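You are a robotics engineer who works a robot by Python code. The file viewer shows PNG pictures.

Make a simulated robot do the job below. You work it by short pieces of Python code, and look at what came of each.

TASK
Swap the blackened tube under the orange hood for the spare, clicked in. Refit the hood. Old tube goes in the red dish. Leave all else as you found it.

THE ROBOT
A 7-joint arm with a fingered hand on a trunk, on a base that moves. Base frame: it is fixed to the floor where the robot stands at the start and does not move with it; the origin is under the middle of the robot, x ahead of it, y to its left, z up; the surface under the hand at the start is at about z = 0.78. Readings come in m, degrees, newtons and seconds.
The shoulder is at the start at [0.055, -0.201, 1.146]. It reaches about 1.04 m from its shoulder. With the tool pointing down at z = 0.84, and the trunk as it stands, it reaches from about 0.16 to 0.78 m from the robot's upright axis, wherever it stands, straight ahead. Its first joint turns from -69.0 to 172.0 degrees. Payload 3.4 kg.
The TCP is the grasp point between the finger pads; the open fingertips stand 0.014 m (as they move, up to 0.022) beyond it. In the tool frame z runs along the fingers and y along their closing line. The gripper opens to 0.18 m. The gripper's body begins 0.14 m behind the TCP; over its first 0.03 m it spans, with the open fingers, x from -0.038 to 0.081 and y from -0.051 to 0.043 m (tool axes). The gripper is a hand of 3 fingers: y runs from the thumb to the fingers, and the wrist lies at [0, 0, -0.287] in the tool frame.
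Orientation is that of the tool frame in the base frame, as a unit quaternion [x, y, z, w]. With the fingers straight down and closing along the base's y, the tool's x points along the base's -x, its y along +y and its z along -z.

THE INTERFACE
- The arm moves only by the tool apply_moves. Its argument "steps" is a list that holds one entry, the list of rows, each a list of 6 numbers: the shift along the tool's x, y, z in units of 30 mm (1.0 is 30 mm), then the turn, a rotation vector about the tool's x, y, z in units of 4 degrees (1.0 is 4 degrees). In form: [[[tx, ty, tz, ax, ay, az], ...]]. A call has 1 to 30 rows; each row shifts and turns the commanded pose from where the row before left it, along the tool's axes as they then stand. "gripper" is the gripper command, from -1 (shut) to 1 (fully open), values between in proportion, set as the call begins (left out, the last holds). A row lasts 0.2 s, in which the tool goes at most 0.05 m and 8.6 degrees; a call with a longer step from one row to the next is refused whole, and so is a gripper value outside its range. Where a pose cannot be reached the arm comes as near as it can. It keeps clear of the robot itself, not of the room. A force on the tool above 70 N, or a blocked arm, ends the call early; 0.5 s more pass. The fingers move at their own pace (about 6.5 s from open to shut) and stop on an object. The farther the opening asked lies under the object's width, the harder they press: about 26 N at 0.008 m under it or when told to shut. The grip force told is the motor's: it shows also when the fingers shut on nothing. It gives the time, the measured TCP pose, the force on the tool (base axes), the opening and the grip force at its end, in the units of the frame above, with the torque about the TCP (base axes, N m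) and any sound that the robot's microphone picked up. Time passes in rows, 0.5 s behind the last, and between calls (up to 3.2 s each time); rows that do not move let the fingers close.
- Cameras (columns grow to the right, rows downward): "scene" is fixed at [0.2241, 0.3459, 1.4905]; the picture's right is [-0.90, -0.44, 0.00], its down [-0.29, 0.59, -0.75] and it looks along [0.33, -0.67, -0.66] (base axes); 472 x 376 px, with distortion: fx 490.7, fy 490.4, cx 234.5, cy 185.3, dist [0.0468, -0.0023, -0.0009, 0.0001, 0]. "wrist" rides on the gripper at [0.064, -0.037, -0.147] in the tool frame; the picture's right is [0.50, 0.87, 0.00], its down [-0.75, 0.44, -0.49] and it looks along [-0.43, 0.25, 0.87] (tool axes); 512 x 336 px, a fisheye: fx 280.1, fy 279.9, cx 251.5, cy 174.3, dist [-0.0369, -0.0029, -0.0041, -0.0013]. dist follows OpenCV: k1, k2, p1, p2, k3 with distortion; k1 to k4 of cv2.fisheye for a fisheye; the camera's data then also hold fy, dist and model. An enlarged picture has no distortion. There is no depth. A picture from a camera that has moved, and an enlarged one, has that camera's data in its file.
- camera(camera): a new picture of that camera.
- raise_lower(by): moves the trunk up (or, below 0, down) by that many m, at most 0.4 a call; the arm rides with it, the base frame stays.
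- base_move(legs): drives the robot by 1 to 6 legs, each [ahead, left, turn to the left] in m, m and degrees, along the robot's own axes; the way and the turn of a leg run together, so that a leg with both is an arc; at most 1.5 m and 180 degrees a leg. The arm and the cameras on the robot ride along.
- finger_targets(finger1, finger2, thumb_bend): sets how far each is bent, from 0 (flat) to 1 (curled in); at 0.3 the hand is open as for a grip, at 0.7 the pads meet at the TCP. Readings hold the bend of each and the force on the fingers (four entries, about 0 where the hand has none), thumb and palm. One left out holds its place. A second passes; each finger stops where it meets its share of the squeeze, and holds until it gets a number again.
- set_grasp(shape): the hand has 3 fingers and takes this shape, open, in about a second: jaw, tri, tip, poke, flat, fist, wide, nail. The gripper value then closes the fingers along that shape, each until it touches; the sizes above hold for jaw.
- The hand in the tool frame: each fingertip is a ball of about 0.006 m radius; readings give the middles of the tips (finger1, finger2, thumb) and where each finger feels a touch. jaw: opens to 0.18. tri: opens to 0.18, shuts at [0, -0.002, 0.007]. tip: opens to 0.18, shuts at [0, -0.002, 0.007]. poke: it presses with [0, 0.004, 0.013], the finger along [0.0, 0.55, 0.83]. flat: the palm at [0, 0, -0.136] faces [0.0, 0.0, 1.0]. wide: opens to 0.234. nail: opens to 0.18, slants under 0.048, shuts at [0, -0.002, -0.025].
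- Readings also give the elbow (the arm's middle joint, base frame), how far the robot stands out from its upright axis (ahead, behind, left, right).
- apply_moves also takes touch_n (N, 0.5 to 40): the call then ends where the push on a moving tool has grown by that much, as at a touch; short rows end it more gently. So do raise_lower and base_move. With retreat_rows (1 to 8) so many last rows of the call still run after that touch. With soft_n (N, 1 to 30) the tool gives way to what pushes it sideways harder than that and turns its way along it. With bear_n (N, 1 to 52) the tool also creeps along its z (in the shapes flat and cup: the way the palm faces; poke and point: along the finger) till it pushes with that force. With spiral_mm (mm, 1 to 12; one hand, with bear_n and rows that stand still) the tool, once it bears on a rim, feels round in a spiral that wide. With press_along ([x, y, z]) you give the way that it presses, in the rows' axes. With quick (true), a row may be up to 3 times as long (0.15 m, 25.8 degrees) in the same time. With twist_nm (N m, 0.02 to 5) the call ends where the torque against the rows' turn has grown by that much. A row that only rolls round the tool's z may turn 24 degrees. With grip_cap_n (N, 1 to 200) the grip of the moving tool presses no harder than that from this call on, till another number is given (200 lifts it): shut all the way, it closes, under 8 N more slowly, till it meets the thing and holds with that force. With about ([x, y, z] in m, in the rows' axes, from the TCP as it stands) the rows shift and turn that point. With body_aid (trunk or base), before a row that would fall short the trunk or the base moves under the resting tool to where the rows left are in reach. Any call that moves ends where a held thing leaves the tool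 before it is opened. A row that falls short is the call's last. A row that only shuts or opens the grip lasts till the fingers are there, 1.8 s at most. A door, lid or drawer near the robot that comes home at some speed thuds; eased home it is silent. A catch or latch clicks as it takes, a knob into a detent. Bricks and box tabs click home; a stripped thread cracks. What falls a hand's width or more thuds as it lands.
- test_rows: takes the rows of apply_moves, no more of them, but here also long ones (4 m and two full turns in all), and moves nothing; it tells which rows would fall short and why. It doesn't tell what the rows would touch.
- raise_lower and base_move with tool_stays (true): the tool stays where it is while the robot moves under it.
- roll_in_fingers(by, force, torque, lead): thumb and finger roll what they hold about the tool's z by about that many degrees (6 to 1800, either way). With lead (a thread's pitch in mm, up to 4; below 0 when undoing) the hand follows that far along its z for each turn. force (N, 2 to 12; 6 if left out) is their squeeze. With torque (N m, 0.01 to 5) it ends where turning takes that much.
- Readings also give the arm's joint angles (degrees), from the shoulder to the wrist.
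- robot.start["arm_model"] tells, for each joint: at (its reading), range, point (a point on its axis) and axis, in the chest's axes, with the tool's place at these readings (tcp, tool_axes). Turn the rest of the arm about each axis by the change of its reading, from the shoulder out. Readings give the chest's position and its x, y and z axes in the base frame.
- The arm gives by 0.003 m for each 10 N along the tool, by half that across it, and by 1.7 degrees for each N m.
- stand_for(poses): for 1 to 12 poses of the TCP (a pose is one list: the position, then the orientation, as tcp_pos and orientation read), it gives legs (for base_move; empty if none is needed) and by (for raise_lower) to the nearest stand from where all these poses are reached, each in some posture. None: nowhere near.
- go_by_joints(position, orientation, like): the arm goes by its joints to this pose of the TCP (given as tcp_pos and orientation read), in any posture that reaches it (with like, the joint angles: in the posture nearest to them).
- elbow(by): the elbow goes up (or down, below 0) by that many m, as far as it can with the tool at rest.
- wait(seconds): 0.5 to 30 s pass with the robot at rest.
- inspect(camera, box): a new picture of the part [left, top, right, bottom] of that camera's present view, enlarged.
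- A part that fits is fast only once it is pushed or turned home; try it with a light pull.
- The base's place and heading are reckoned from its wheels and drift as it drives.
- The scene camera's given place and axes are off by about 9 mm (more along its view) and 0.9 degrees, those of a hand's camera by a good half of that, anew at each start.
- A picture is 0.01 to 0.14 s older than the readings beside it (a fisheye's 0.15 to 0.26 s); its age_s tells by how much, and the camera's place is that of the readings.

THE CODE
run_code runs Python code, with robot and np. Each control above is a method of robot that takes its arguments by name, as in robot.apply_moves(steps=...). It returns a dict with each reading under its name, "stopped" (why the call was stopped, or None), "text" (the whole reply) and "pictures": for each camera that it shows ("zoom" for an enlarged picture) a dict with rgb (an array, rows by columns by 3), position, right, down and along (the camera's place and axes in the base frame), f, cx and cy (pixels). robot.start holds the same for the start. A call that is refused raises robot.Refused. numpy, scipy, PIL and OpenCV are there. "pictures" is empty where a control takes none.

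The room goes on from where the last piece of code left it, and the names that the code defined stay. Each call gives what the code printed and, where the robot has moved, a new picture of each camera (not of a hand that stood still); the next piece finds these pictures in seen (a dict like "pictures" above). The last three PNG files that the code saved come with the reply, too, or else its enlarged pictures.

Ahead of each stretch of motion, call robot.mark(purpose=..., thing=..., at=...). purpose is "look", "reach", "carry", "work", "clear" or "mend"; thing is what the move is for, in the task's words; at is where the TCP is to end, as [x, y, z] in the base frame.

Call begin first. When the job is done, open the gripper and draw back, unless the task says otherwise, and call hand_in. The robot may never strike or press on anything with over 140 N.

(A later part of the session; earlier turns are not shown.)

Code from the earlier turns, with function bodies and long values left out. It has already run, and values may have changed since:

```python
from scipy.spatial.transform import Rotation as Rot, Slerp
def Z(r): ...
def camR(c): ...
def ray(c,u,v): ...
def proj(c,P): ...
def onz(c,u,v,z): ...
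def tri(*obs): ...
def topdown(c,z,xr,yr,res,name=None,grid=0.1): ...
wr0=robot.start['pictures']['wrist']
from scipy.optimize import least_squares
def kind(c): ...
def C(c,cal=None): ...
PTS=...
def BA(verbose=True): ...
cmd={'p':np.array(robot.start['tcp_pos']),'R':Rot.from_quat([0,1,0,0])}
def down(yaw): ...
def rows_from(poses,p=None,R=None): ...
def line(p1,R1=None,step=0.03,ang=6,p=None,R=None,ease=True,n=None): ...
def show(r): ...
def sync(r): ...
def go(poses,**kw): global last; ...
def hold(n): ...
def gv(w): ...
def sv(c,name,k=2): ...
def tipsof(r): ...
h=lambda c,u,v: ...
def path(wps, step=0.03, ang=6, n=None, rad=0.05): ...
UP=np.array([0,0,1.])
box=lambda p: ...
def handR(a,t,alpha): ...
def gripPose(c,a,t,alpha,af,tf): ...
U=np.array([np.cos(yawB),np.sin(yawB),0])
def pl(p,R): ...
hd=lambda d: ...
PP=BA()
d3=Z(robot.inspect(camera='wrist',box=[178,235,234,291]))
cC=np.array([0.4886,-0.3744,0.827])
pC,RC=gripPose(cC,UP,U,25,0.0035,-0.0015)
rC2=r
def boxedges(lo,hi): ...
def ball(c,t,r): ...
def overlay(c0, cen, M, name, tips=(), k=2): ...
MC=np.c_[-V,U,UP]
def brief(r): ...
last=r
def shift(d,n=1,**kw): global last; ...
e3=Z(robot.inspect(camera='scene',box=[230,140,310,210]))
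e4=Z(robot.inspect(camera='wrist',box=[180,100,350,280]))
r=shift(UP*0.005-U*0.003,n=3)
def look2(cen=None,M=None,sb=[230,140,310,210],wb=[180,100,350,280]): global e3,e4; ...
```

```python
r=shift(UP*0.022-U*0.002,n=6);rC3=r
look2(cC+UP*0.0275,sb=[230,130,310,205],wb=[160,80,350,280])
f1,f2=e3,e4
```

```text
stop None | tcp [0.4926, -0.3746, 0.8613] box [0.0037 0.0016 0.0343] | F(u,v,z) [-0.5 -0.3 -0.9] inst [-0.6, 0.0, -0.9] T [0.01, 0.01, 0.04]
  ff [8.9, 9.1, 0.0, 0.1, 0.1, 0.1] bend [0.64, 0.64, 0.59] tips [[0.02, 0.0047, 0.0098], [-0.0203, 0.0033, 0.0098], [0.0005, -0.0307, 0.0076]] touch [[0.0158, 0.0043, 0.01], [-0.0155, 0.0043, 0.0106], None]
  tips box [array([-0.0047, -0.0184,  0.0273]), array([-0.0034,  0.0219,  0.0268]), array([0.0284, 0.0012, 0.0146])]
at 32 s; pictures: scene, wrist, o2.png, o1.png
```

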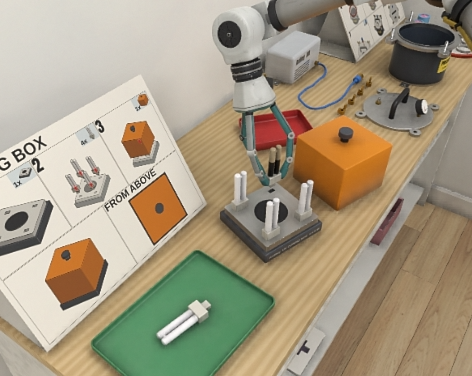

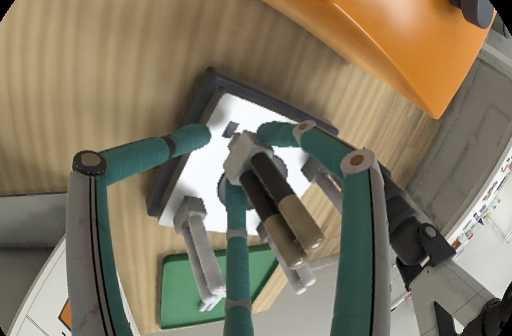

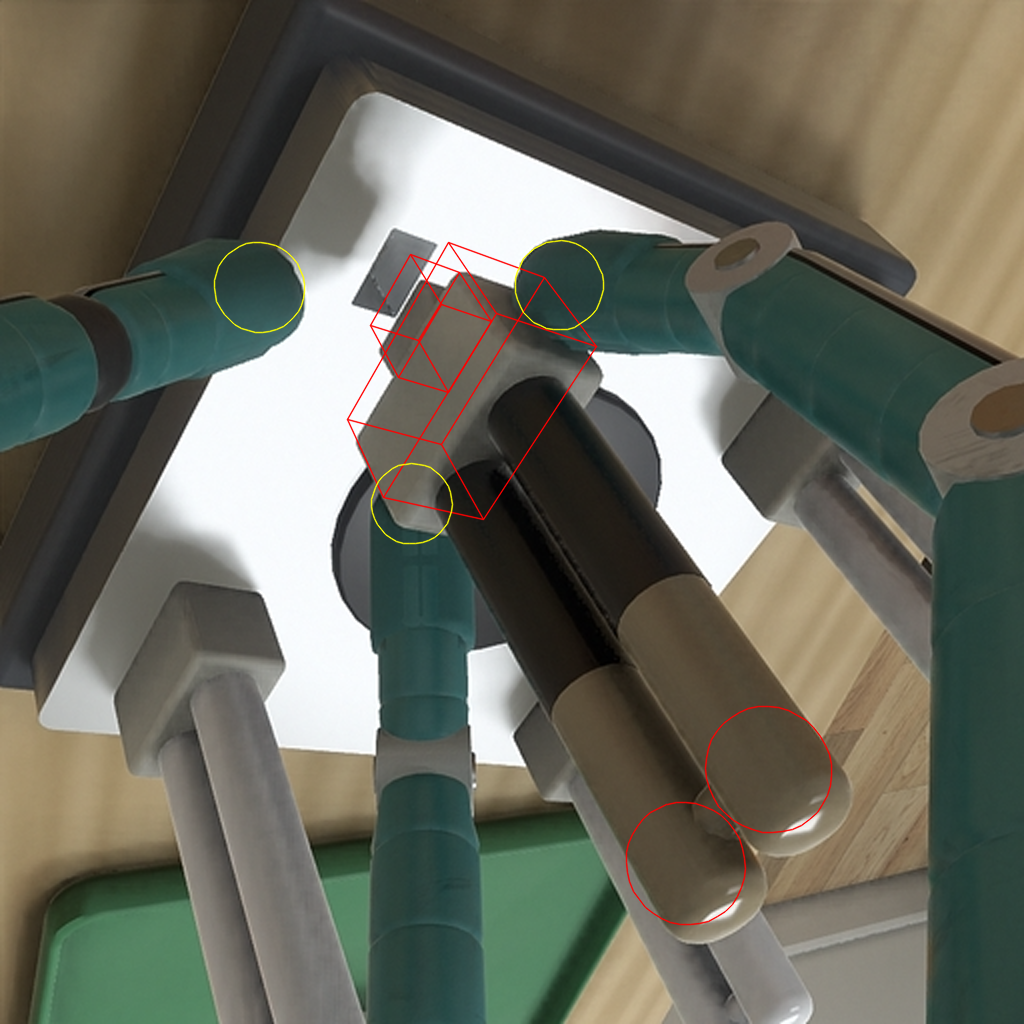

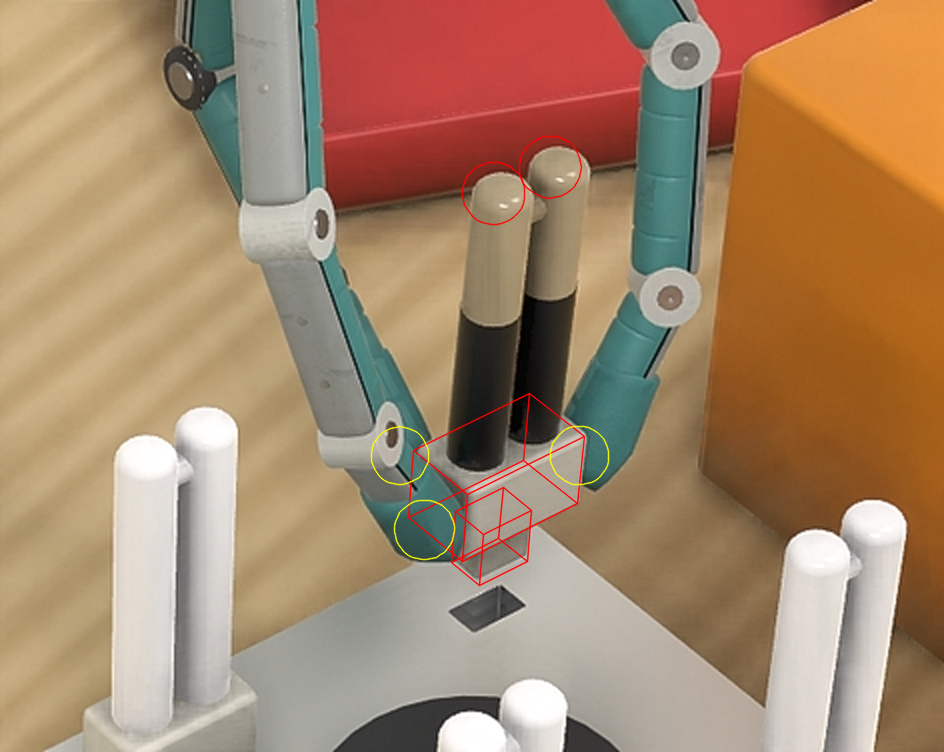

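```python
g1=Z(robot.inspect(camera='wrist',box=[205,105,275,175]));sv(g1,'g1.png')
g2=Z(robot.inspect(camera='scene',box=[240,160,305,210]));sv(g2,'g2.png')
PINQ=np.array([0,0.004,0.010])
def pinchPose(pt,a,t,alpha):
    R=handR(a,t,alpha);return np.array(pt)-R.apply(PINQ),R
cD=np.mean([PP[k] for k in('d1','d2','d3','d4')],0);print(cD)
def lying(head,inc):
    i=np.radians(inc);return -hd(head)*np.cos(i)+UP*np.sin(i), hd(head)*np.sin(i)+UP*np.cos(i)
sync(last)
for head in(30,22):
    a,t=lying(head,12);pt=cD+hd(head)*0.030;pt[2]=0.783+0.018
    pD,RD=pinchPose(pt,a,t,25)
    ps=path([(cmd['p']+[0.005,-0.02,0.07],RC),(pD+UP*0.135,RD),(pD+UP*0.105,RD)],ang=6,rad=0.04)
    print(head,len(ps),pD)
    ps2=path([(cmd['p']+[0.005,-0.02,0.07],RC),(pD+UP*0.135,RD),(pD,RD)],n=28,rad=0.04)
    print(robot.test_rows(steps=[rows_from(ps2)])['text'])
```

```text
[ 0.5808 -0.6209  0.8024]
30 26 [ 0.602  -0.6087  0.8102]
every row is in reach
fingertips at the last pose, as now bent (base frame): [[0.616, -0.624, 0.802], [0.596, -0.589, 0.803], [0.623, -0.597, 0.832]]
22 25 [ 0.6035 -0.6118  0.8102]
every row is in reach
fingertips at the last pose, as now bent (base frame): [[0.616, -0.629, 0.802], [0.601, -0.592, 0.802], [0.626, -0.603, 0.831]]
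at 32 s; pictures: scene, wrist, g1.png, g2.png
```

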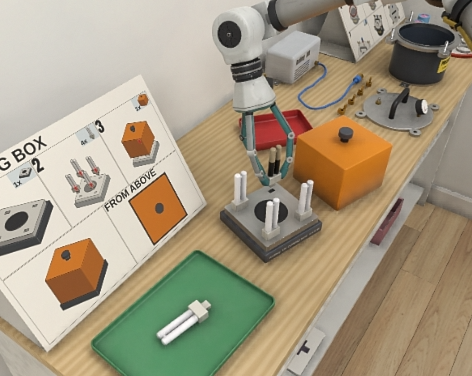

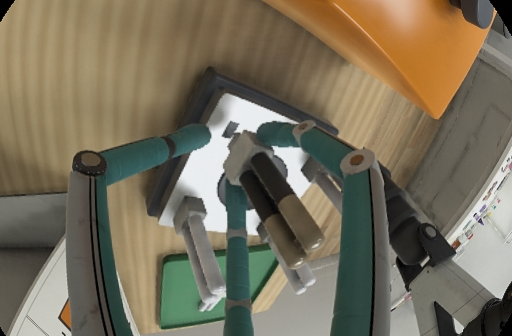

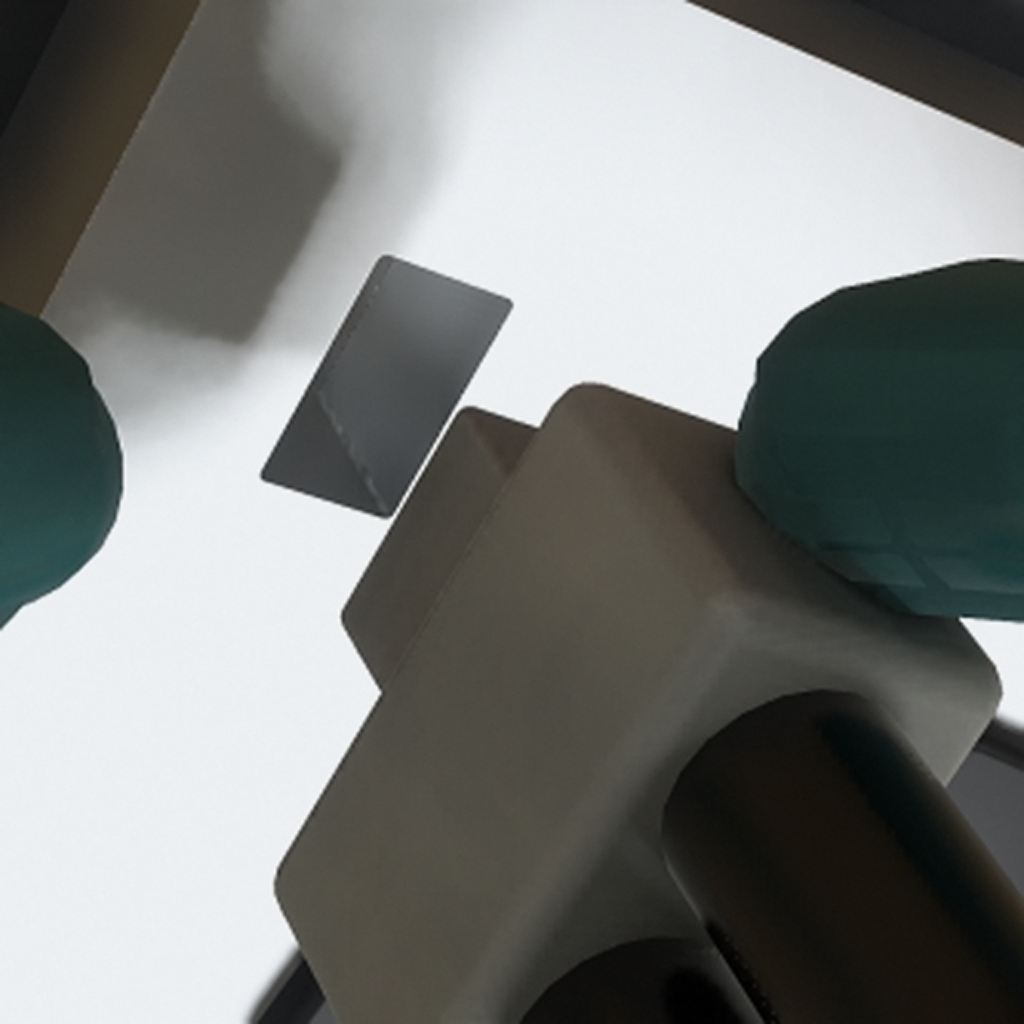

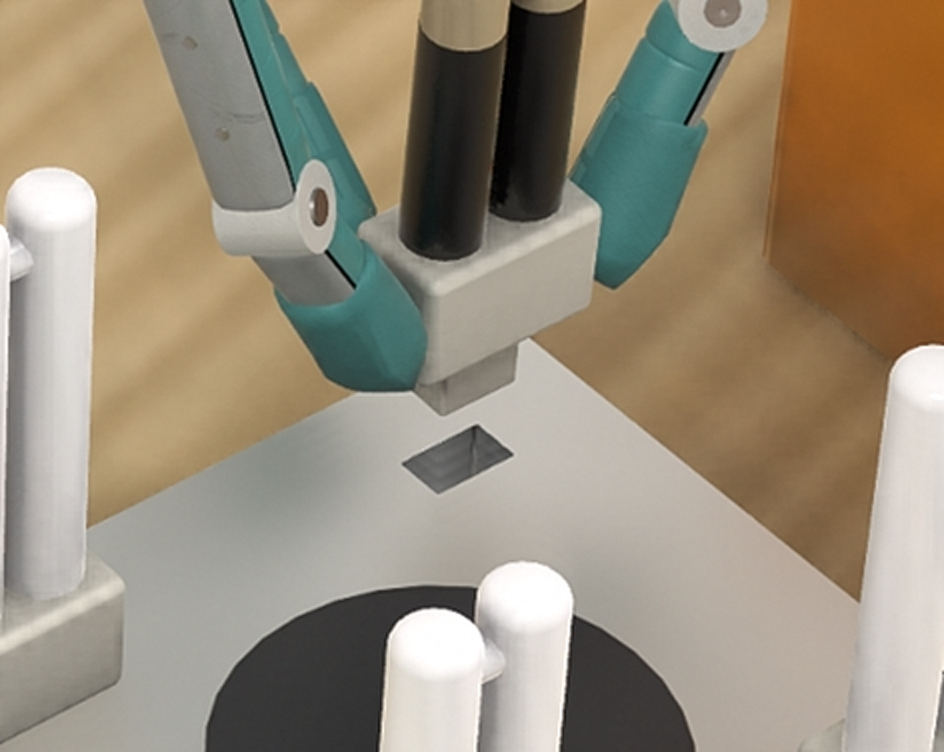

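```python
a,t=lying(28,12);pt=cD+hd(28)*0.030;pt[2]=0.783+0.018
pD,RD=pinchPose(pt,a,t,25)
sync(last)
mid=lambda A,B,s:A*Rot.from_rotvec((A.inv()*B).as_rotvec()*s)
robot.mark(purpose='carry',thing='blackened tube',at=[float(x) for x in pD])
ps=path([(cmd['p']+[0.005,-0.02,0.06],RC),([0.585,-0.56,0.935],mid(RC,RD,0.5)),(pD+UP*0.075,RD)],n=30,ang=6,rad=0.05)
r=go(ps);brief(r)
i1=Z(robot.inspect(camera='scene',box=[225,65,345,165]));sv(i1,'i1.png')
i2=Z(robot.inspect(camera='wrist',box=[160,80,350,280]));sv(i2,'i2.png')
```

```text
{'stopped': None, 'clock': 39.2, 'tcp_pos': [0.6015, -0.6103, 0.8872], 'orientation': [0.765, -0.465, 0.23, -0.381], 'wrist_force': [-0.3, -0.2, 0.0], 'ft_torque': [-0.03, 0.02, 0.02], 'grip_width': 0.0259, 'finger_force': 8.4, 'finger forces': [9.2, 9.1, 0.0, 0.1, 0.0, 0.1], 'fingertips': [[0.02, 0.0047, 0.0098], [-0.0203, 0.0033, 0.0098], [0.0005, -0.0307, 0.0076]], 'joint angles': [-32.3, 84.0, 25.1, 71.8, -37.0, 48.4, -76.5], 'elbow': [0.0577, -0.5831, 1.1051]}
{'touch': [[0.0154, 0.0042, 0.0097], [-0.0162, 0.0046, 0.0096], None], "joints allow a turn about the tool's z of": [250.0, -100.0]}
err [-0.0009 -0.0009  0.002 ] [ 0.0608  0.1837 -0.5167]
stop None | tcp [0.6015, -0.6103, 0.8872] box [ 0.2055 -0.1618  0.0602] | F(u,v,z) [-0.2 -0.3  0. ] inst [-0.3, -0.2, 0.0] T [-0.03, 0.02, 0.02]
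  ff [9.2, 9.1, 0.0, 0.1, 0.0, 0.1] bend [0.64, 0.64, 0.59] tips [[0.02, 0.0047, 0.0098], [-0.0203, 0.0033, 0.0098], [0.0005, -0.0307, 0.0076]] touch [[0.0154, 0.0042, 0.0097], [-0.0162, 0.0046, 0.0096], None]
at 39 s; pictures: scene, wrist, i1.png, i2.png
```

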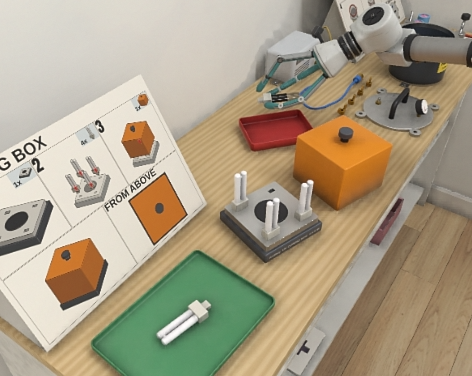

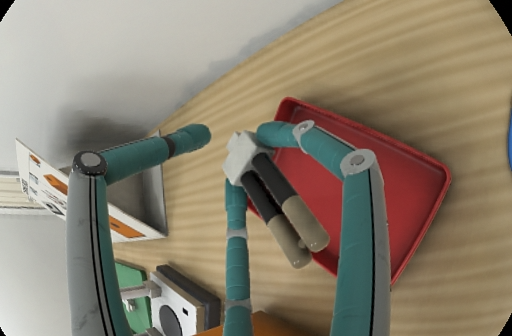

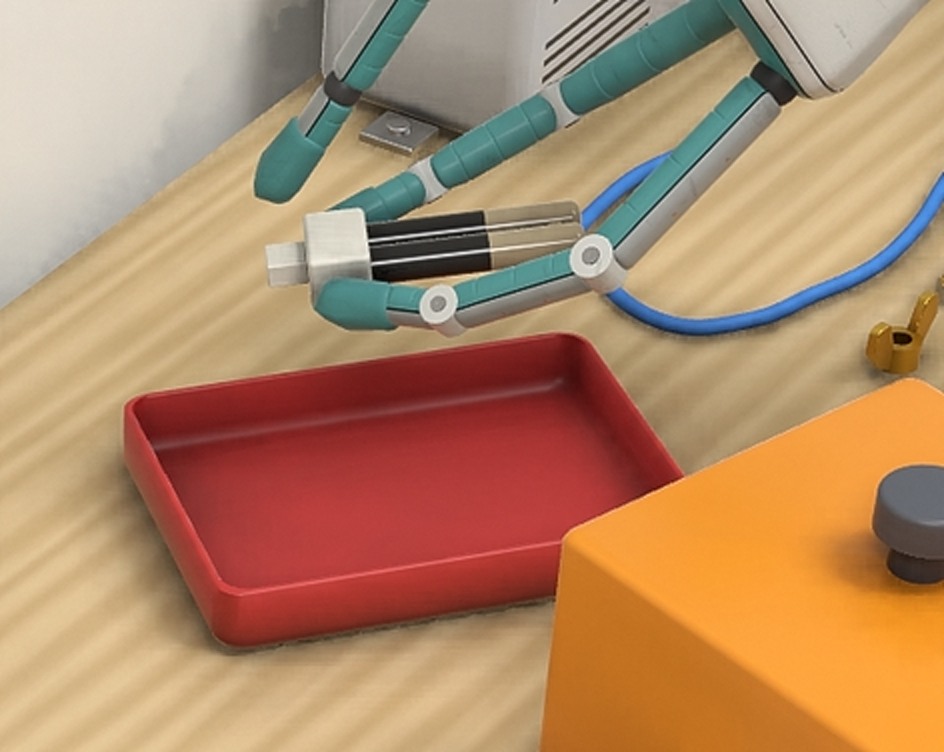

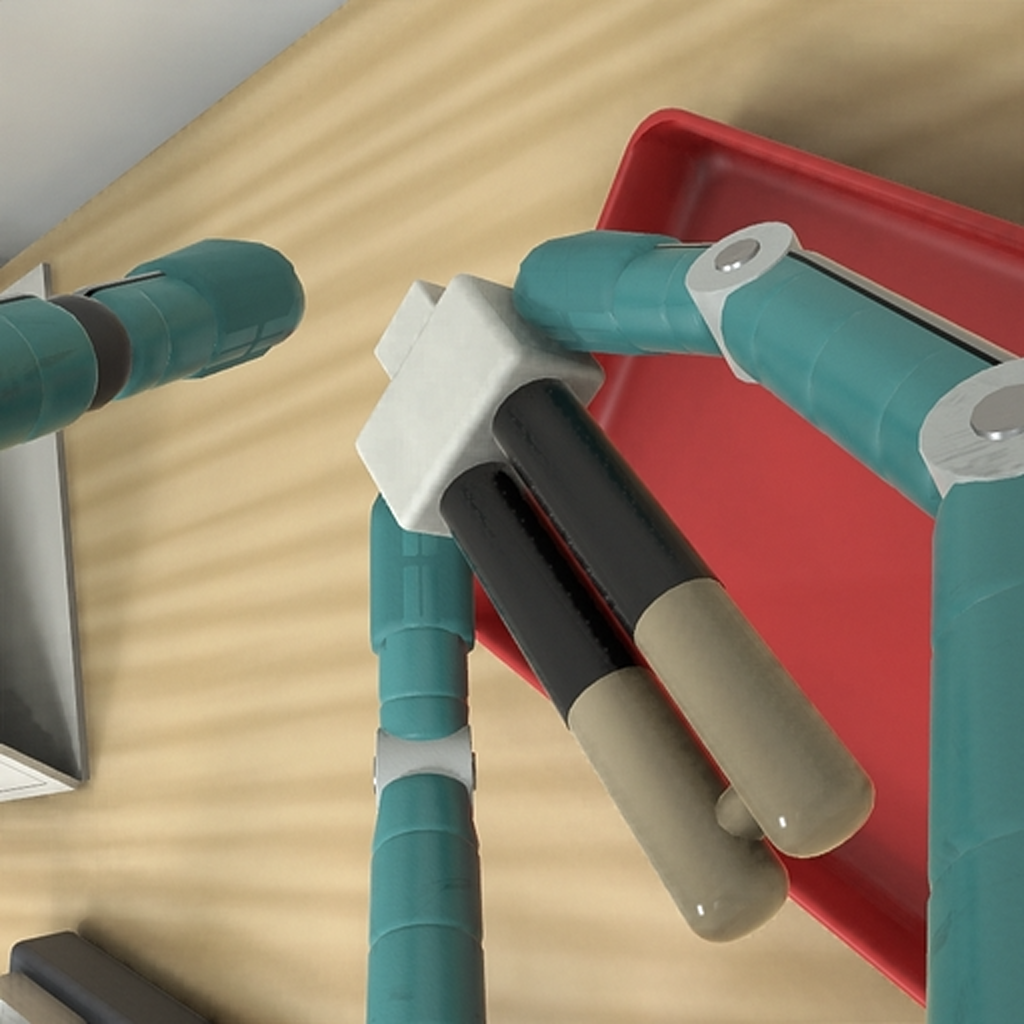

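```python
sync(last)
r=go(line(pD+UP*0.001,RD,n=12));brief(r);print(tipsof(r))
i3=Z(robot.inspect(camera='scene',box=[230,85,330,165]));sv(i3,'i1.png')
i4=Z(robot.inspect(camera='wrist',box=[160,80,350,280]));sv(i4,'i2.png')
```

```text
{'stopped': None, 'clock': 42.7, 'tcp_pos': [0.6037, -0.61, 0.8098], 'orientation': [0.767, -0.461, 0.228, -0.383], 'wrist_force': [-0.5, -0.4, -0.6], 'ft_torque': [0.0, 0.02, -0.05], 'grip_width': 0.0259, 'finger_force': 9.4, 'finger forces': [9.1, 9.1, 0.0, 0.0, 0.0, 0.1], 'fingertips': [[0.02, 0.0047, 0.0098], [-0.0203, 0.0033, 0.0098], [0.0005, -0.0307, 0.0076]], 'joint angles': [-37.9, 92.7, 6.4, 73.3, -1.9, 38.4, -103.2], 'elbow': [0.0946, -0.5848, 1.1395]}
{'touch': [[0.0157, 0.0042, 0.0103], [-0.0172, 0.0031, 0.0107], None], "joints allow a turn about the tool's z of": [320.0, -70.0]}
err [ 0.0013 -0.0006 -0.0014] [0.1492 0.1313 0.0811]
stop None | tcp [0.6037, -0.61, 0.8098] box [ 0.2073 -0.1606 -0.0172] | F(u,v,z) [-0.3 -0.6 -0.6] inst [-0.5, -0.4, -0.6] T [0.0, 0.02, -0.05]
  ff [9.1, 9.1, 0.0, 0.0, 0.0, 0.1] bend [0.64, 0.64, 0.59] tips [[0.02, 0.0047, 0.0098], [-0.0203, 0.0033, 0.0098], [0.0005, -0.0307, 0.0076]] touch [[0.0157, 0.0042, 0.0103], [-0.0172, 0.0031, 0.0107], None]
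[[ 0.6175 -0.6253  0.8001]
 [ 0.5993 -0.5893  0.8013]
 [ 0.6256 -0.5989  0.8297]]
at 43 s; pictures: scene, wrist, i1.png, i2.png
```

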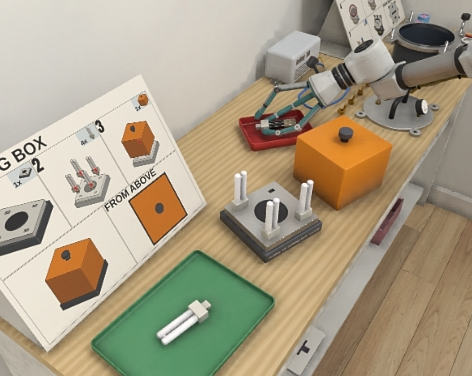

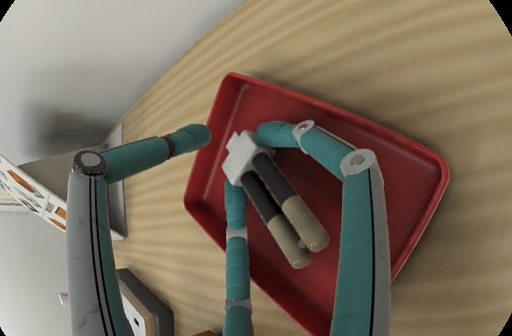

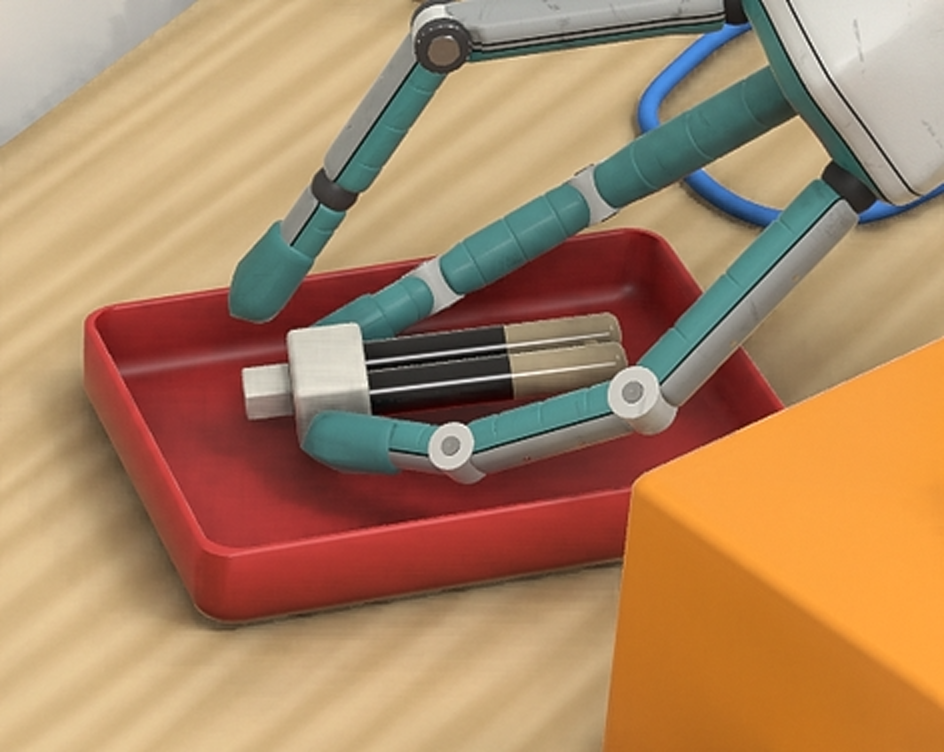

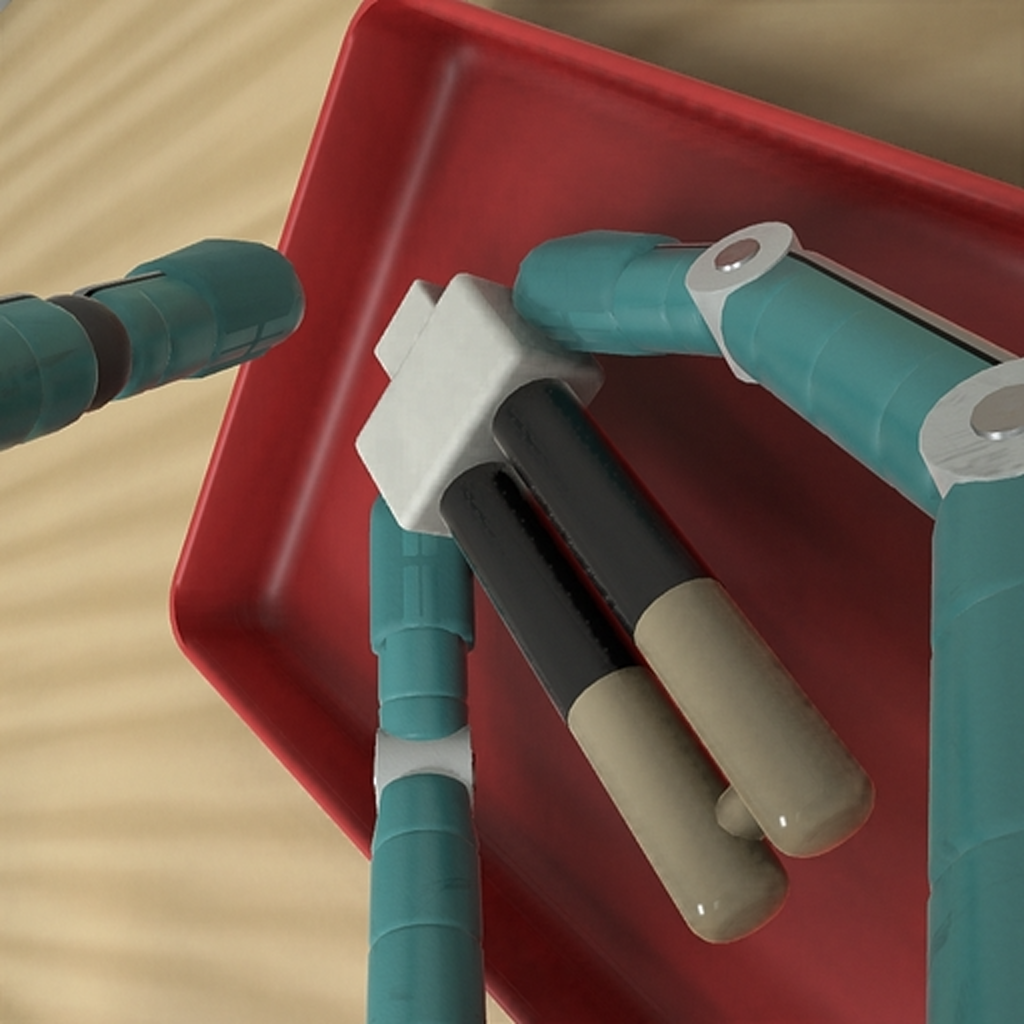

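```python
robot.mark(purpose='clear',thing='blackened tube',at=[float(x) for x in pD+UP*0.1])
r=robot.finger_targets(finger1=0.595,finger2=0.595,thumb_bend=0.55);last=r;brief(r);print(tipsof(r))
i3=Z(robot.inspect(camera='scene',box=[230,85,330,165]));sv(i3,'i1.png')
i4=Z(robot.inspect(camera='wrist',box=[160,80,350,280]));sv(i4,'i2.png')
```

```text
stop None | tcp [0.6039, -0.6101, 0.8102] box [ 0.2075 -0.1606 -0.0168] | F(u,v,z) [ 0.2 -0.2  0.2] inst [0.6, -0.4, -1.4] T [0.01, -0.02, 0.03]
  ff [0.0, 0.1, 0.1, 0.1, 0.0, 0.1] bend [0.59, 0.59, 0.55] tips [[0.0268, 0.015, 0.0069], [-0.0262, 0.0162, 0.007], [-0.0001, -0.0401, 0.0078]] touch None
[[ 0.6134 -0.6354  0.794 ]
 [ 0.5879 -0.5889  0.7931]
 [ 0.6307 -0.5958  0.8375]]
at 44 s; pictures: scene, wrist, i1.png, i2.png
```

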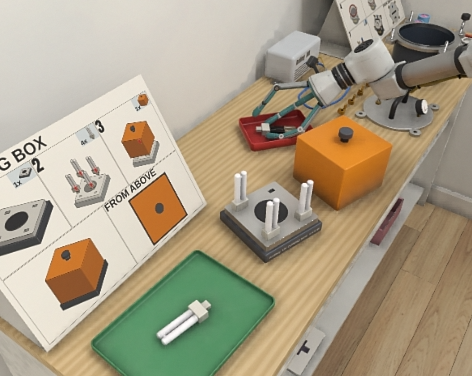

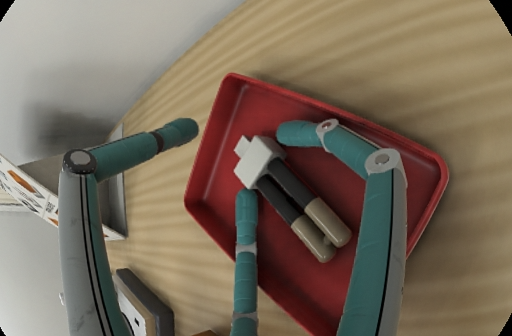

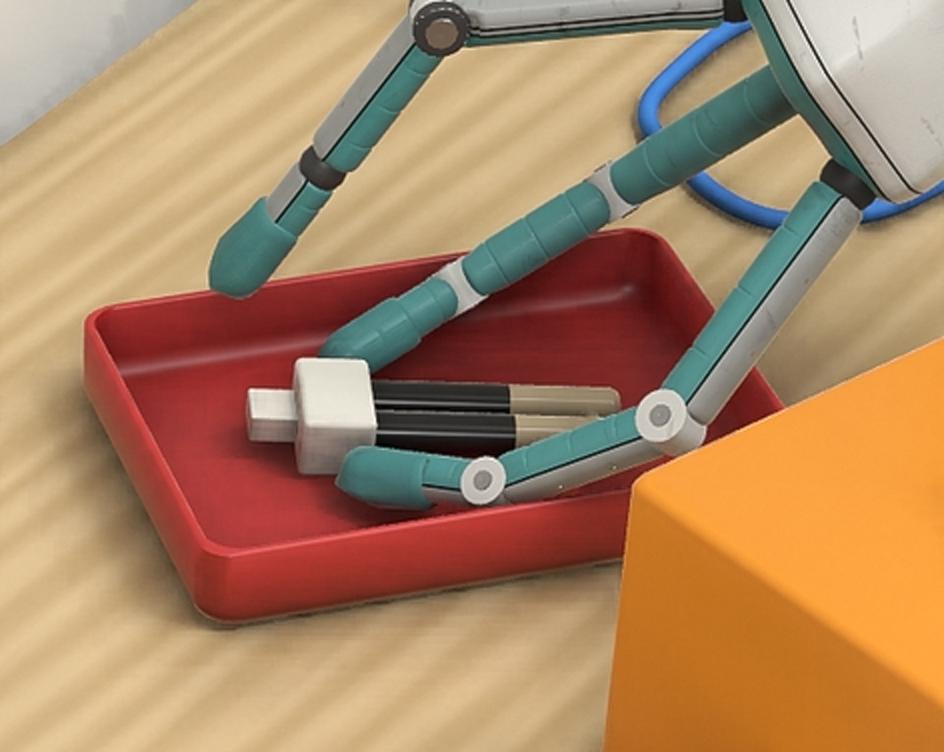

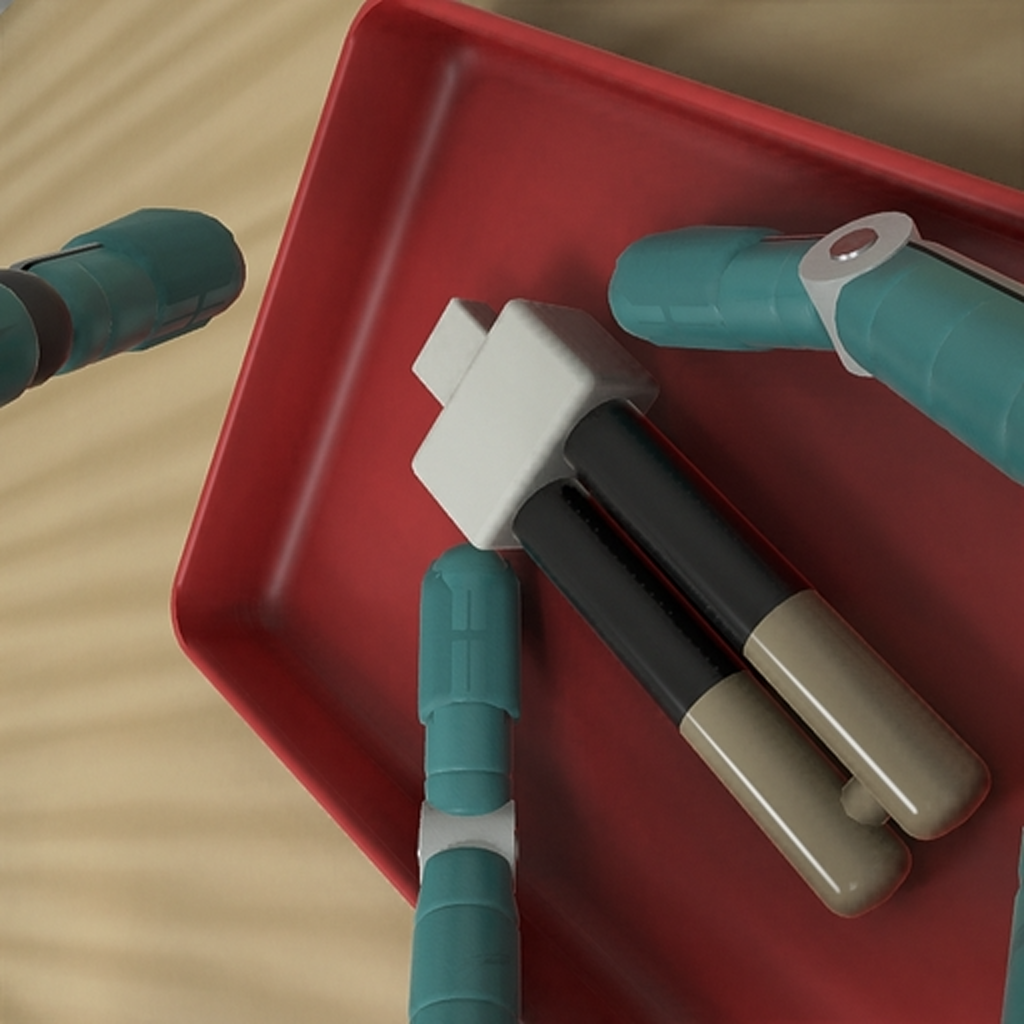

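```python
PTS['t1'].append(h(d3,331,687));PTS['t2'].append(h(d3,432,677))
PTS['k1'].append(h(d3,737,360));PTS['k2'].append(h(d3,522,370));PTS['k3'].append(h(d3,464,458));PTS['k4'].append(h(d3,684,448))
for n,a,b in[('s1',(479,424),(383,253)),('s2',(514,454),(515,302)),('s3',(439,494),(389,519)),('s4',(401,463),(259,478))]: PTS[n]=[h(g2,*a),h(g1,*b)]
PP=BA()
for n in('s1','s2','s3','s4'):print(box(PP[n])-box(cC))
kc=np.mean([PP[k] for k in('k1','k2','k3','k4')],0);tc=(PP['t1']+PP['t2'])/2
print(kc,tc,np.degrees(np.arctan2(*(tc-kc)[[1,0]])))
```

```text
s [ 0.0006 -0.002  -0.0115] [ 0.4757  0.2628 -0.9056]
w [ 0.0062  0.0018 -0.0098] [ 0.5297 -0.5512  0.1704]
knob [ 0.4648 -0.3155  0.942 ] [0.0003, 0.0009, 0.001]
hA [ 0.4329 -0.2219  0.9163] [0.0006, 0.0006]
hB [ 0.3721 -0.3473  0.9176] [0.0017, 0.0008, 0.0019]
hC [ 0.4962 -0.4091  0.9167] [0.0006, 0.0011, 0.0016]
bB [ 0.3672 -0.3505  0.8023] [0.0009, 0.0007, 0.001]
bB0 [ 0.3657 -0.3496  0.7831] [0.0005, 0.0005]
bA [ 0.4305 -0.22    0.8024] [0.0005, 0.0003, 0.0006]
t1 [0.5204 0.0041 0.7881] [0.0001, 0.0002, 0.0002]
t2 [0.5068 0.0096 0.7881] [0.0001, 0.0004, 0.0003]
k1 [ 0.4687 -0.065   0.8   ] [0.0004, 0.0005, 0.0006]
k2 [ 0.4965 -0.076   0.8001] [0.0004, 0.0004, 0.0006, 0.0008]
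k3 [ 0.5033 -0.059   0.7989] [0.0001, 0.0005, 0.0002, 0.0003]
k4 [ 0.4751 -0.0481  0.7988] [0.0004, 0.0005, 0.0003]
d1 [ 0.5591 -0.7206  0.8031] [0.0015, 0.0003, 0.0016]
d2 [ 0.6056 -0.5234  0.8002] [0.001, 0.0006, 0.0014, 0.0011]
hD [ 0.5576 -0.284   0.9165] [0.0, 0.0]
d3 [ 0.4821 -0.6354  0.8058] [0.0001, 0.0001]
d4 [ 0.6786 -0.6066  0.8025] [0.0003, 0.0003]
lidhole [ 0.4131 -0.8003  0.7903] [0.0001, 0.0001, 0.0001]
nut [ 0.4616 -0.7912  0.7925] [0.0003, 0.0004, 0.0013, 0.0007]
Cin [ 0.4916 -0.3678  0.9023] [0.0002, 0.0003, 0.0002]
Cout [ 0.4854 -0.3808  0.9024] [0.0002, 0.0004, 0.0004]
Bin [ 0.4061 -0.3257  0.9024] [0.0006, 0.0011, 0.001]
Bout [ 0.3997 -0.3385  0.9025] [0.0003, 0.001, 0.001]
Ain [ 0.4367 -0.2639  0.902 ] [0.0005, 0.0009, 0.0009]
Aout [ 0.4429 -0.2514  0.902 ] [0.0006, 0.0011, 0.0011]
Cblk-u+v [ 0.4884 -0.3576  0.8362] [0.0006, 0.0006]
Cblk-u-v [ 0.4744 -0.3845  0.8367] [0.0001, 0.0001]
plA [ 0.4334 -0.2279  0.8174] [0.0004, 0.0004]
h2B [ 0.293  -0.542   0.8935] [0.0003, 0.0003]
h2C [ 0.4164 -0.6051  0.8945] [0.0006, 0.0006]
Din [ 0.5221 -0.3062  0.902 ] [0.0004, 0.0004]
Dout [ 0.5284 -0.2929  0.9019] [0.0004, 0.0004]
plB [ 0.3764 -0.3475  0.8174] [0.0002, 0.0002]
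plD [ 0.553  -0.286   0.8183] [0.0002, 0.0002]
plC [ 0.4943 -0.4046  0.8168] [0.0003, 0.0003]
s1 [ 0.4882 -0.3807  0.8206] [0.0005, 0.0005]
s2 [ 0.4808 -0.3769  0.8208] [0.0003, 0.0003]
s3 [ 0.4871 -0.364   0.8207] [0.0005, 0.0005]
s4 [ 0.4947 -0.3677  0.8207] [0.0005, 0.0005]
[ 0.0024 -0.0059 -0.0063]
[-0.0058 -0.0057 -0.0062]
[-0.0059  0.0087 -0.0062]
[ 0.0025  0.0087 -0.0063]
[ 0.4859 -0.062   0.7994] [0.5136 0.0069 0.7881] 68.1362084083429
at 44 s; pictures: none, as the robot has not moved
```

```python
headS=np.degrees(np.arctan2(*(kc-tc)[[1,0]]));cS=kc-UP*0.0085
sync(last)
for el in(30,35,40):
    pS,RS=pinchPose(cS+UP*0.008,-hd(headS),UP,el)
    ps=path([(cmd['p']+UP*0.16,RD),([0.52,-0.35,1.02],down(45)),(pS+UP*0.15,RS),(pS,RS)],n=30,rad=0.05)
    print(el,robot.test_rows(steps=[rows_from(ps)])['text'])
    pI,RI=pinchPose(cC,UP,U,el+4)
    print(robot.stand_for(poses=[pl(pS,RS),pl(pS+UP*.08,RS),pl(pI,RI),pl(pI+UP*.13,RI)])['text'])
```

```text
30 would fall short: row 20, 21, 22, 23, 24, 25, 26, 27, 28, 29, 30 (row 20: joint 2, 6 at its end (1 is at the shoulder); short by 0.025 m and 7.0 degrees; another posture of the arm reaches the last pose; with body_aid the robot looks for a place from which the rows are in reach)
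fingertips at the last pose, as now bent (base frame): [[0.461, -0.044, 0.789], [0.51, -0.063, 0.788], [0.475, -0.08, 0.836]]
legs: []
by: -0.2
35 would fall short: row 20, 21, 22, 23, 24, 25, 26, 27, 28, 29, 30 (row 20: joint 2, 6 at its end (1 is at the shoulder); short by 0.016 m and 4.0 degrees; another posture of the arm reaches the last pose; with body_aid the robot looks for a place from which the rows are in reach)
fingertips at the last pose, as now bent (base frame): [[0.461, -0.043, 0.79], [0.51, -0.062, 0.789], [0.474, -0.083, 0.835]]
legs: [[0.075, 0.0, 0.0]]
by: 0.0
40 would fall short: row 20, 21, 22, 23, 24, 25, 26, 27, 28, 29, 30 (row 20: joint 1, 2, 6 at its end (1 is at the shoulder); short by 0.007 m and 2.0 degrees; another posture of the arm reaches the last pose; with body_aid the robot looks for a place from which the rows are in reach)
fingertips at the last pose, as now bent (base frame): [[0.461, -0.043, 0.79], [0.511, -0.062, 0.79], [0.473, -0.086, 0.832]]
legs: [[0.075, 0.0, 0.0]]
by: -0.1
at 44 s; pictures: scene, wrist
```

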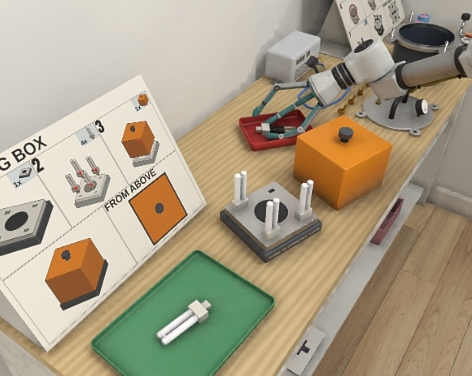

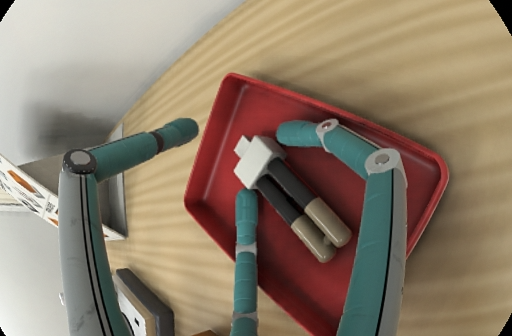

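```python
AM=robot.start['arm_model'];q0=np.array(AM['at']);AX=np.array(AM['axis']);AP=np.array(AM['point']);RNG=np.array(AM['range'])
def fk(q,chest):
    R=np.eye(3);t=np.zeros(3);pts=[]
    for i in range(7):
        pts.append(R@AP[i]+t)
        Ri=Rot.from_rotvec(AX[i]/np.linalg.norm(AX[i])*np.radians(q[i]-q0[i])).as_matrix()
        t=t+R@(AP[i]-Ri@AP[i]);R=R@Ri
    cp,cR=chest
    return cp+cR@(R@AM['tcp']+t),cR@R@np.array(AM['tool_axes']).T,np.array([cp+cR@p for p in pts])
def chestof(r,dx=0,dy=0,turn=0,dz=0):
    T=Rot.from_euler('z',turn,degrees=True).as_matrix()
    return T@np.array(r['chest position'])+[dx,dy,dz],T@np.array(r['chest axes']).T
print(fk(last['joint angles'],chestof(last))[0],last['tcp_pos'])
def ik(p,R,chest,qi):
    def f(q):
        a,B,_=fk(q,chest);m=np.minimum(q-RNG[:,0],RNG[:,1]-q)
        return np.r_[(a-p)*1000,np.degrees((Rot.from_matrix(B)*R.inv()).as_rotvec())*3,0.1*np.maximum(0,25-m),0.003*(q-qi)]
    s=least_squares(f,np.clip(qi,RNG[:,0]+1,RNG[:,1]-1),bounds=(RNG[:,0],RNG[:,1]));return s.x,np.abs(s.fun[:6]).max(),np.minimum(s.x-RNG[:,0],RNG[:,1]-s.x).min()
qi=np.array(rC2['joint angles'])
pS,RS=pinchPose(cS+UP*0.008,-hd(headS),UP,32);pI,RI=pinchPose(cC,UP,U,35)
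for st in[(0,0,0,0),(0,0,0,-.15),(0,.1,0,0),(0,.2,0,0),(0.03,.2,0,0),(0.03,.25,0,0),(0.04,.3,0,0),(0,0,25,0),(0,0,40,0),(0.02,0.1,20,0),(0.03,.2,15,0)]:
    ch=chestof(last,*st);print(st)
    for p,R in((pS,RS),(pS+UP*.13,RS),(pI,RI),(pI+UP*.13,RI)):
        q,e,m=ik(p,R,ch,qi);print('   ',q.round(0),round(e,1),round(m,0),fk(q,ch)[2][3].round(2))
for uv in[(440,290),(480,235),(505,195),(400,325)]:print(onz(C(wr0),*uv,0.0))
topdown(C(wr0),0.0,(-0.5,1.0),(-0.7,1.2),0.0025,'floor.png',0.2);
```

```text
[ 0.6015 -0.6045  0.8159] [0.6039, -0.6101, 0.8102]
(0, 0, 0, 0)
    [-66. 147.  62. 102. -77.  83. 172.] 129.4 0.0 [ 0.38 -0.39  1.23]
    [-66. 147.  77.  98. -75. 102. 172.] 118.0 0.0 [ 0.38 -0.39  1.24]
    [-59. 136.  19.  64. -32.  89.  17.] 0.1 7.0 [ 0.33 -0.46  1.24]
    [-46. 135.  21.  65. -34. 102.  21.] 0.1 12.0 [ 0.3  -0.47  1.29]
(0, 0, 0, -0.15)
    [-66. 147.  80.  98. -75. 105. 172.] 117.1 0.0 [ 0.38 -0.39  1.09]
    [-57. 147.  85.  95. -69. 114. 172.] 117.2 0.0 [ 0.36 -0.39  1.14]
    [-45. 135.  21.  64. -34. 104.  21.] 0.1 11.0 [ 0.29 -0.46  1.15]
    [-34. 145.   8.  57. -23. 115.  15.] 0.2 0.0 [ 0.29 -0.42  1.22]
(0, 0.1, 0, 0)
    [-66. 147.  58. 100. -82.  92. 172.] 89.8 0.0 [ 0.38 -0.29  1.23]
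    [-66. 147.  74.  97. -81. 113. 172.] 72.4 0.0 [ 0.38 -0.29  1.24]
    [-62. 136.   9.  50. -26.  95.   1.] 0.1 4.0 [ 0.33 -0.36  1.22]
    [-48. 137.   8.  50. -30. 107.   4.] 0.1 8.0 [ 0.31 -0.36  1.28]
(0, 0.2, 0, 0)
    [-66. 147.  52.  97. -87.  98. 168.] 54.4 0.0 [ 0.38 -0.19  1.23]
    [-63. 147.  63.  95. -85. 115. 165.] 40.2 0.0 [ 0.38 -0.19  1.25]
    [-66. 142. -21.  38.  -0.  96. -18.] 8.3 0.0 [ 0.35 -0.25  1.2 ]
    [-62. 144. -36.  26.   9. 115. -23.] 0.6 0.0 [ 0.35 -0.24  1.23]
(0.03, 0.2, 0, 0)
    [-66. 147.  51. 100. -86.  99. 172.] 50.7 0.0 [ 0.41 -0.19  1.23]
    [-62. 147.  61.  99. -82. 115. 169.] 36.5 0.0 [ 0.41 -0.19  1.26]
    [-66. 136.  -8.  37. -13.  99. -15.] 0.3 0.0 [ 0.36 -0.27  1.2 ]
    [-52. 136.  -9.  36. -21. 110. -14.] 0.2 5.0 [ 0.34 -0.27  1.26]
(0.03, 0.25, 0, 0)
    [-66. 147.  47.  98. -88. 101. 169.] 34.7 0.0 [ 0.41 -0.14  1.22]
    [-59. 147.  53.  98. -84. 115. 165.] 20.6 0.0 [ 0.4  -0.14  1.27]
    [-66. 138. -23.  35.  -2.  96. -23.] 10.0 0.0 [ 0.36 -0.22  1.2 ]
    [-65. 144. -56.  26.  25. 115. -33.] 2.3 0.0 [ 0.37 -0.2   1.22]
(0.04, 0.3, 0, 0)
    [-66. 147.  43.  96. -90. 101. 167.] 18.8 0.0 [ 0.42 -0.09  1.22]
    [-57. 147.  46.  97. -86. 115. 163.] 4.1 0.0 [ 0.41 -0.09  1.28]
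    [-66. 135. -26.  32.  -1.  94. -27.] 17.7 0.0 [ 0.35 -0.19  1.2 ]
    [-66. 139. -61.  20.  30. 115. -36.] 10.2 0.0 [ 0.36 -0.18  1.21]
(0, 0, 25, 0)
    [-66. 147.  42.  88. -65.  98. 172.] 51.2 0.0 [ 0.51 -0.2   1.22]
    [-60. 147.  50.  87. -64. 115. 172.] 34.9 0.0 [ 0.5  -0.2   1.26]
    [-12. 116. -35.  79. -33.  82.  13.] 0.0 31.0 [ 0.35 -0.45  1.28]
    [  1. 125. -40.  80. -31.  94.  14.] 0.0 21.0 [ 0.32 -0.44  1.34]
(0, 0, 40, 0)
    [-62. 147.  19.  87. -54.  94. 172.] 19.9 0.0 [ 0.54 -0.07  1.24]
    [-44. 147.  16.  95. -51. 103. 172.] 13.9 0.0 [ 0.51 -0.1   1.33]
    [  6. 122. -77.  84. -18.  75.  -3.] 0.0 25.0 [ 0.4  -0.37  1.32]
    [ 30. 129. -74.  82. -34.  94.  10.] 0.0 18.0 [ 0.32 -0.41  1.35]
(0.02, 0.1, 20, 0)
    [-66. 147.  39.  92. -70. 100. 172.] 30.7 0.0 [ 0.51 -0.14  1.22]
    [-57. 147.  43.  94. -67. 115. 172.] 15.7 0.0 [ 0.5  -0.14  1.27]
    [-18. 111. -28.  66. -38.  90.   5.] 0.0 25.0 [ 0.34 -0.39  1.25]
    [-10. 126. -41.  69. -27.  97.  -1.] 0.0 18.0 [ 0.33 -0.35  1.34]
(0.03, 0.2, 15, 0)
    [-66. 147.  35.  94. -77. 101. 172.] 10.6 0.0 [ 0.5  -0.08  1.22]
    [-50. 147.  33. 101. -71. 109. 172.] 1.9 0.0 [ 0.47 -0.09  1.31]
    [-46. 119. -26.  48. -20.  94. -16.] 0.0 20.0 [ 0.37 -0.27  1.23]
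    [-31. 128. -42.  50. -15. 103. -20.] 0.0 12.0 [ 0.37 -0.25  1.3 ]
[1.018  2.0473 0.    ]
[0.3709 1.8234 0.    ]
[-0.0275  1.732   0.    ]
[1.6068 2.1056 0.    ]
at 44 s; pictures: floor.png
```

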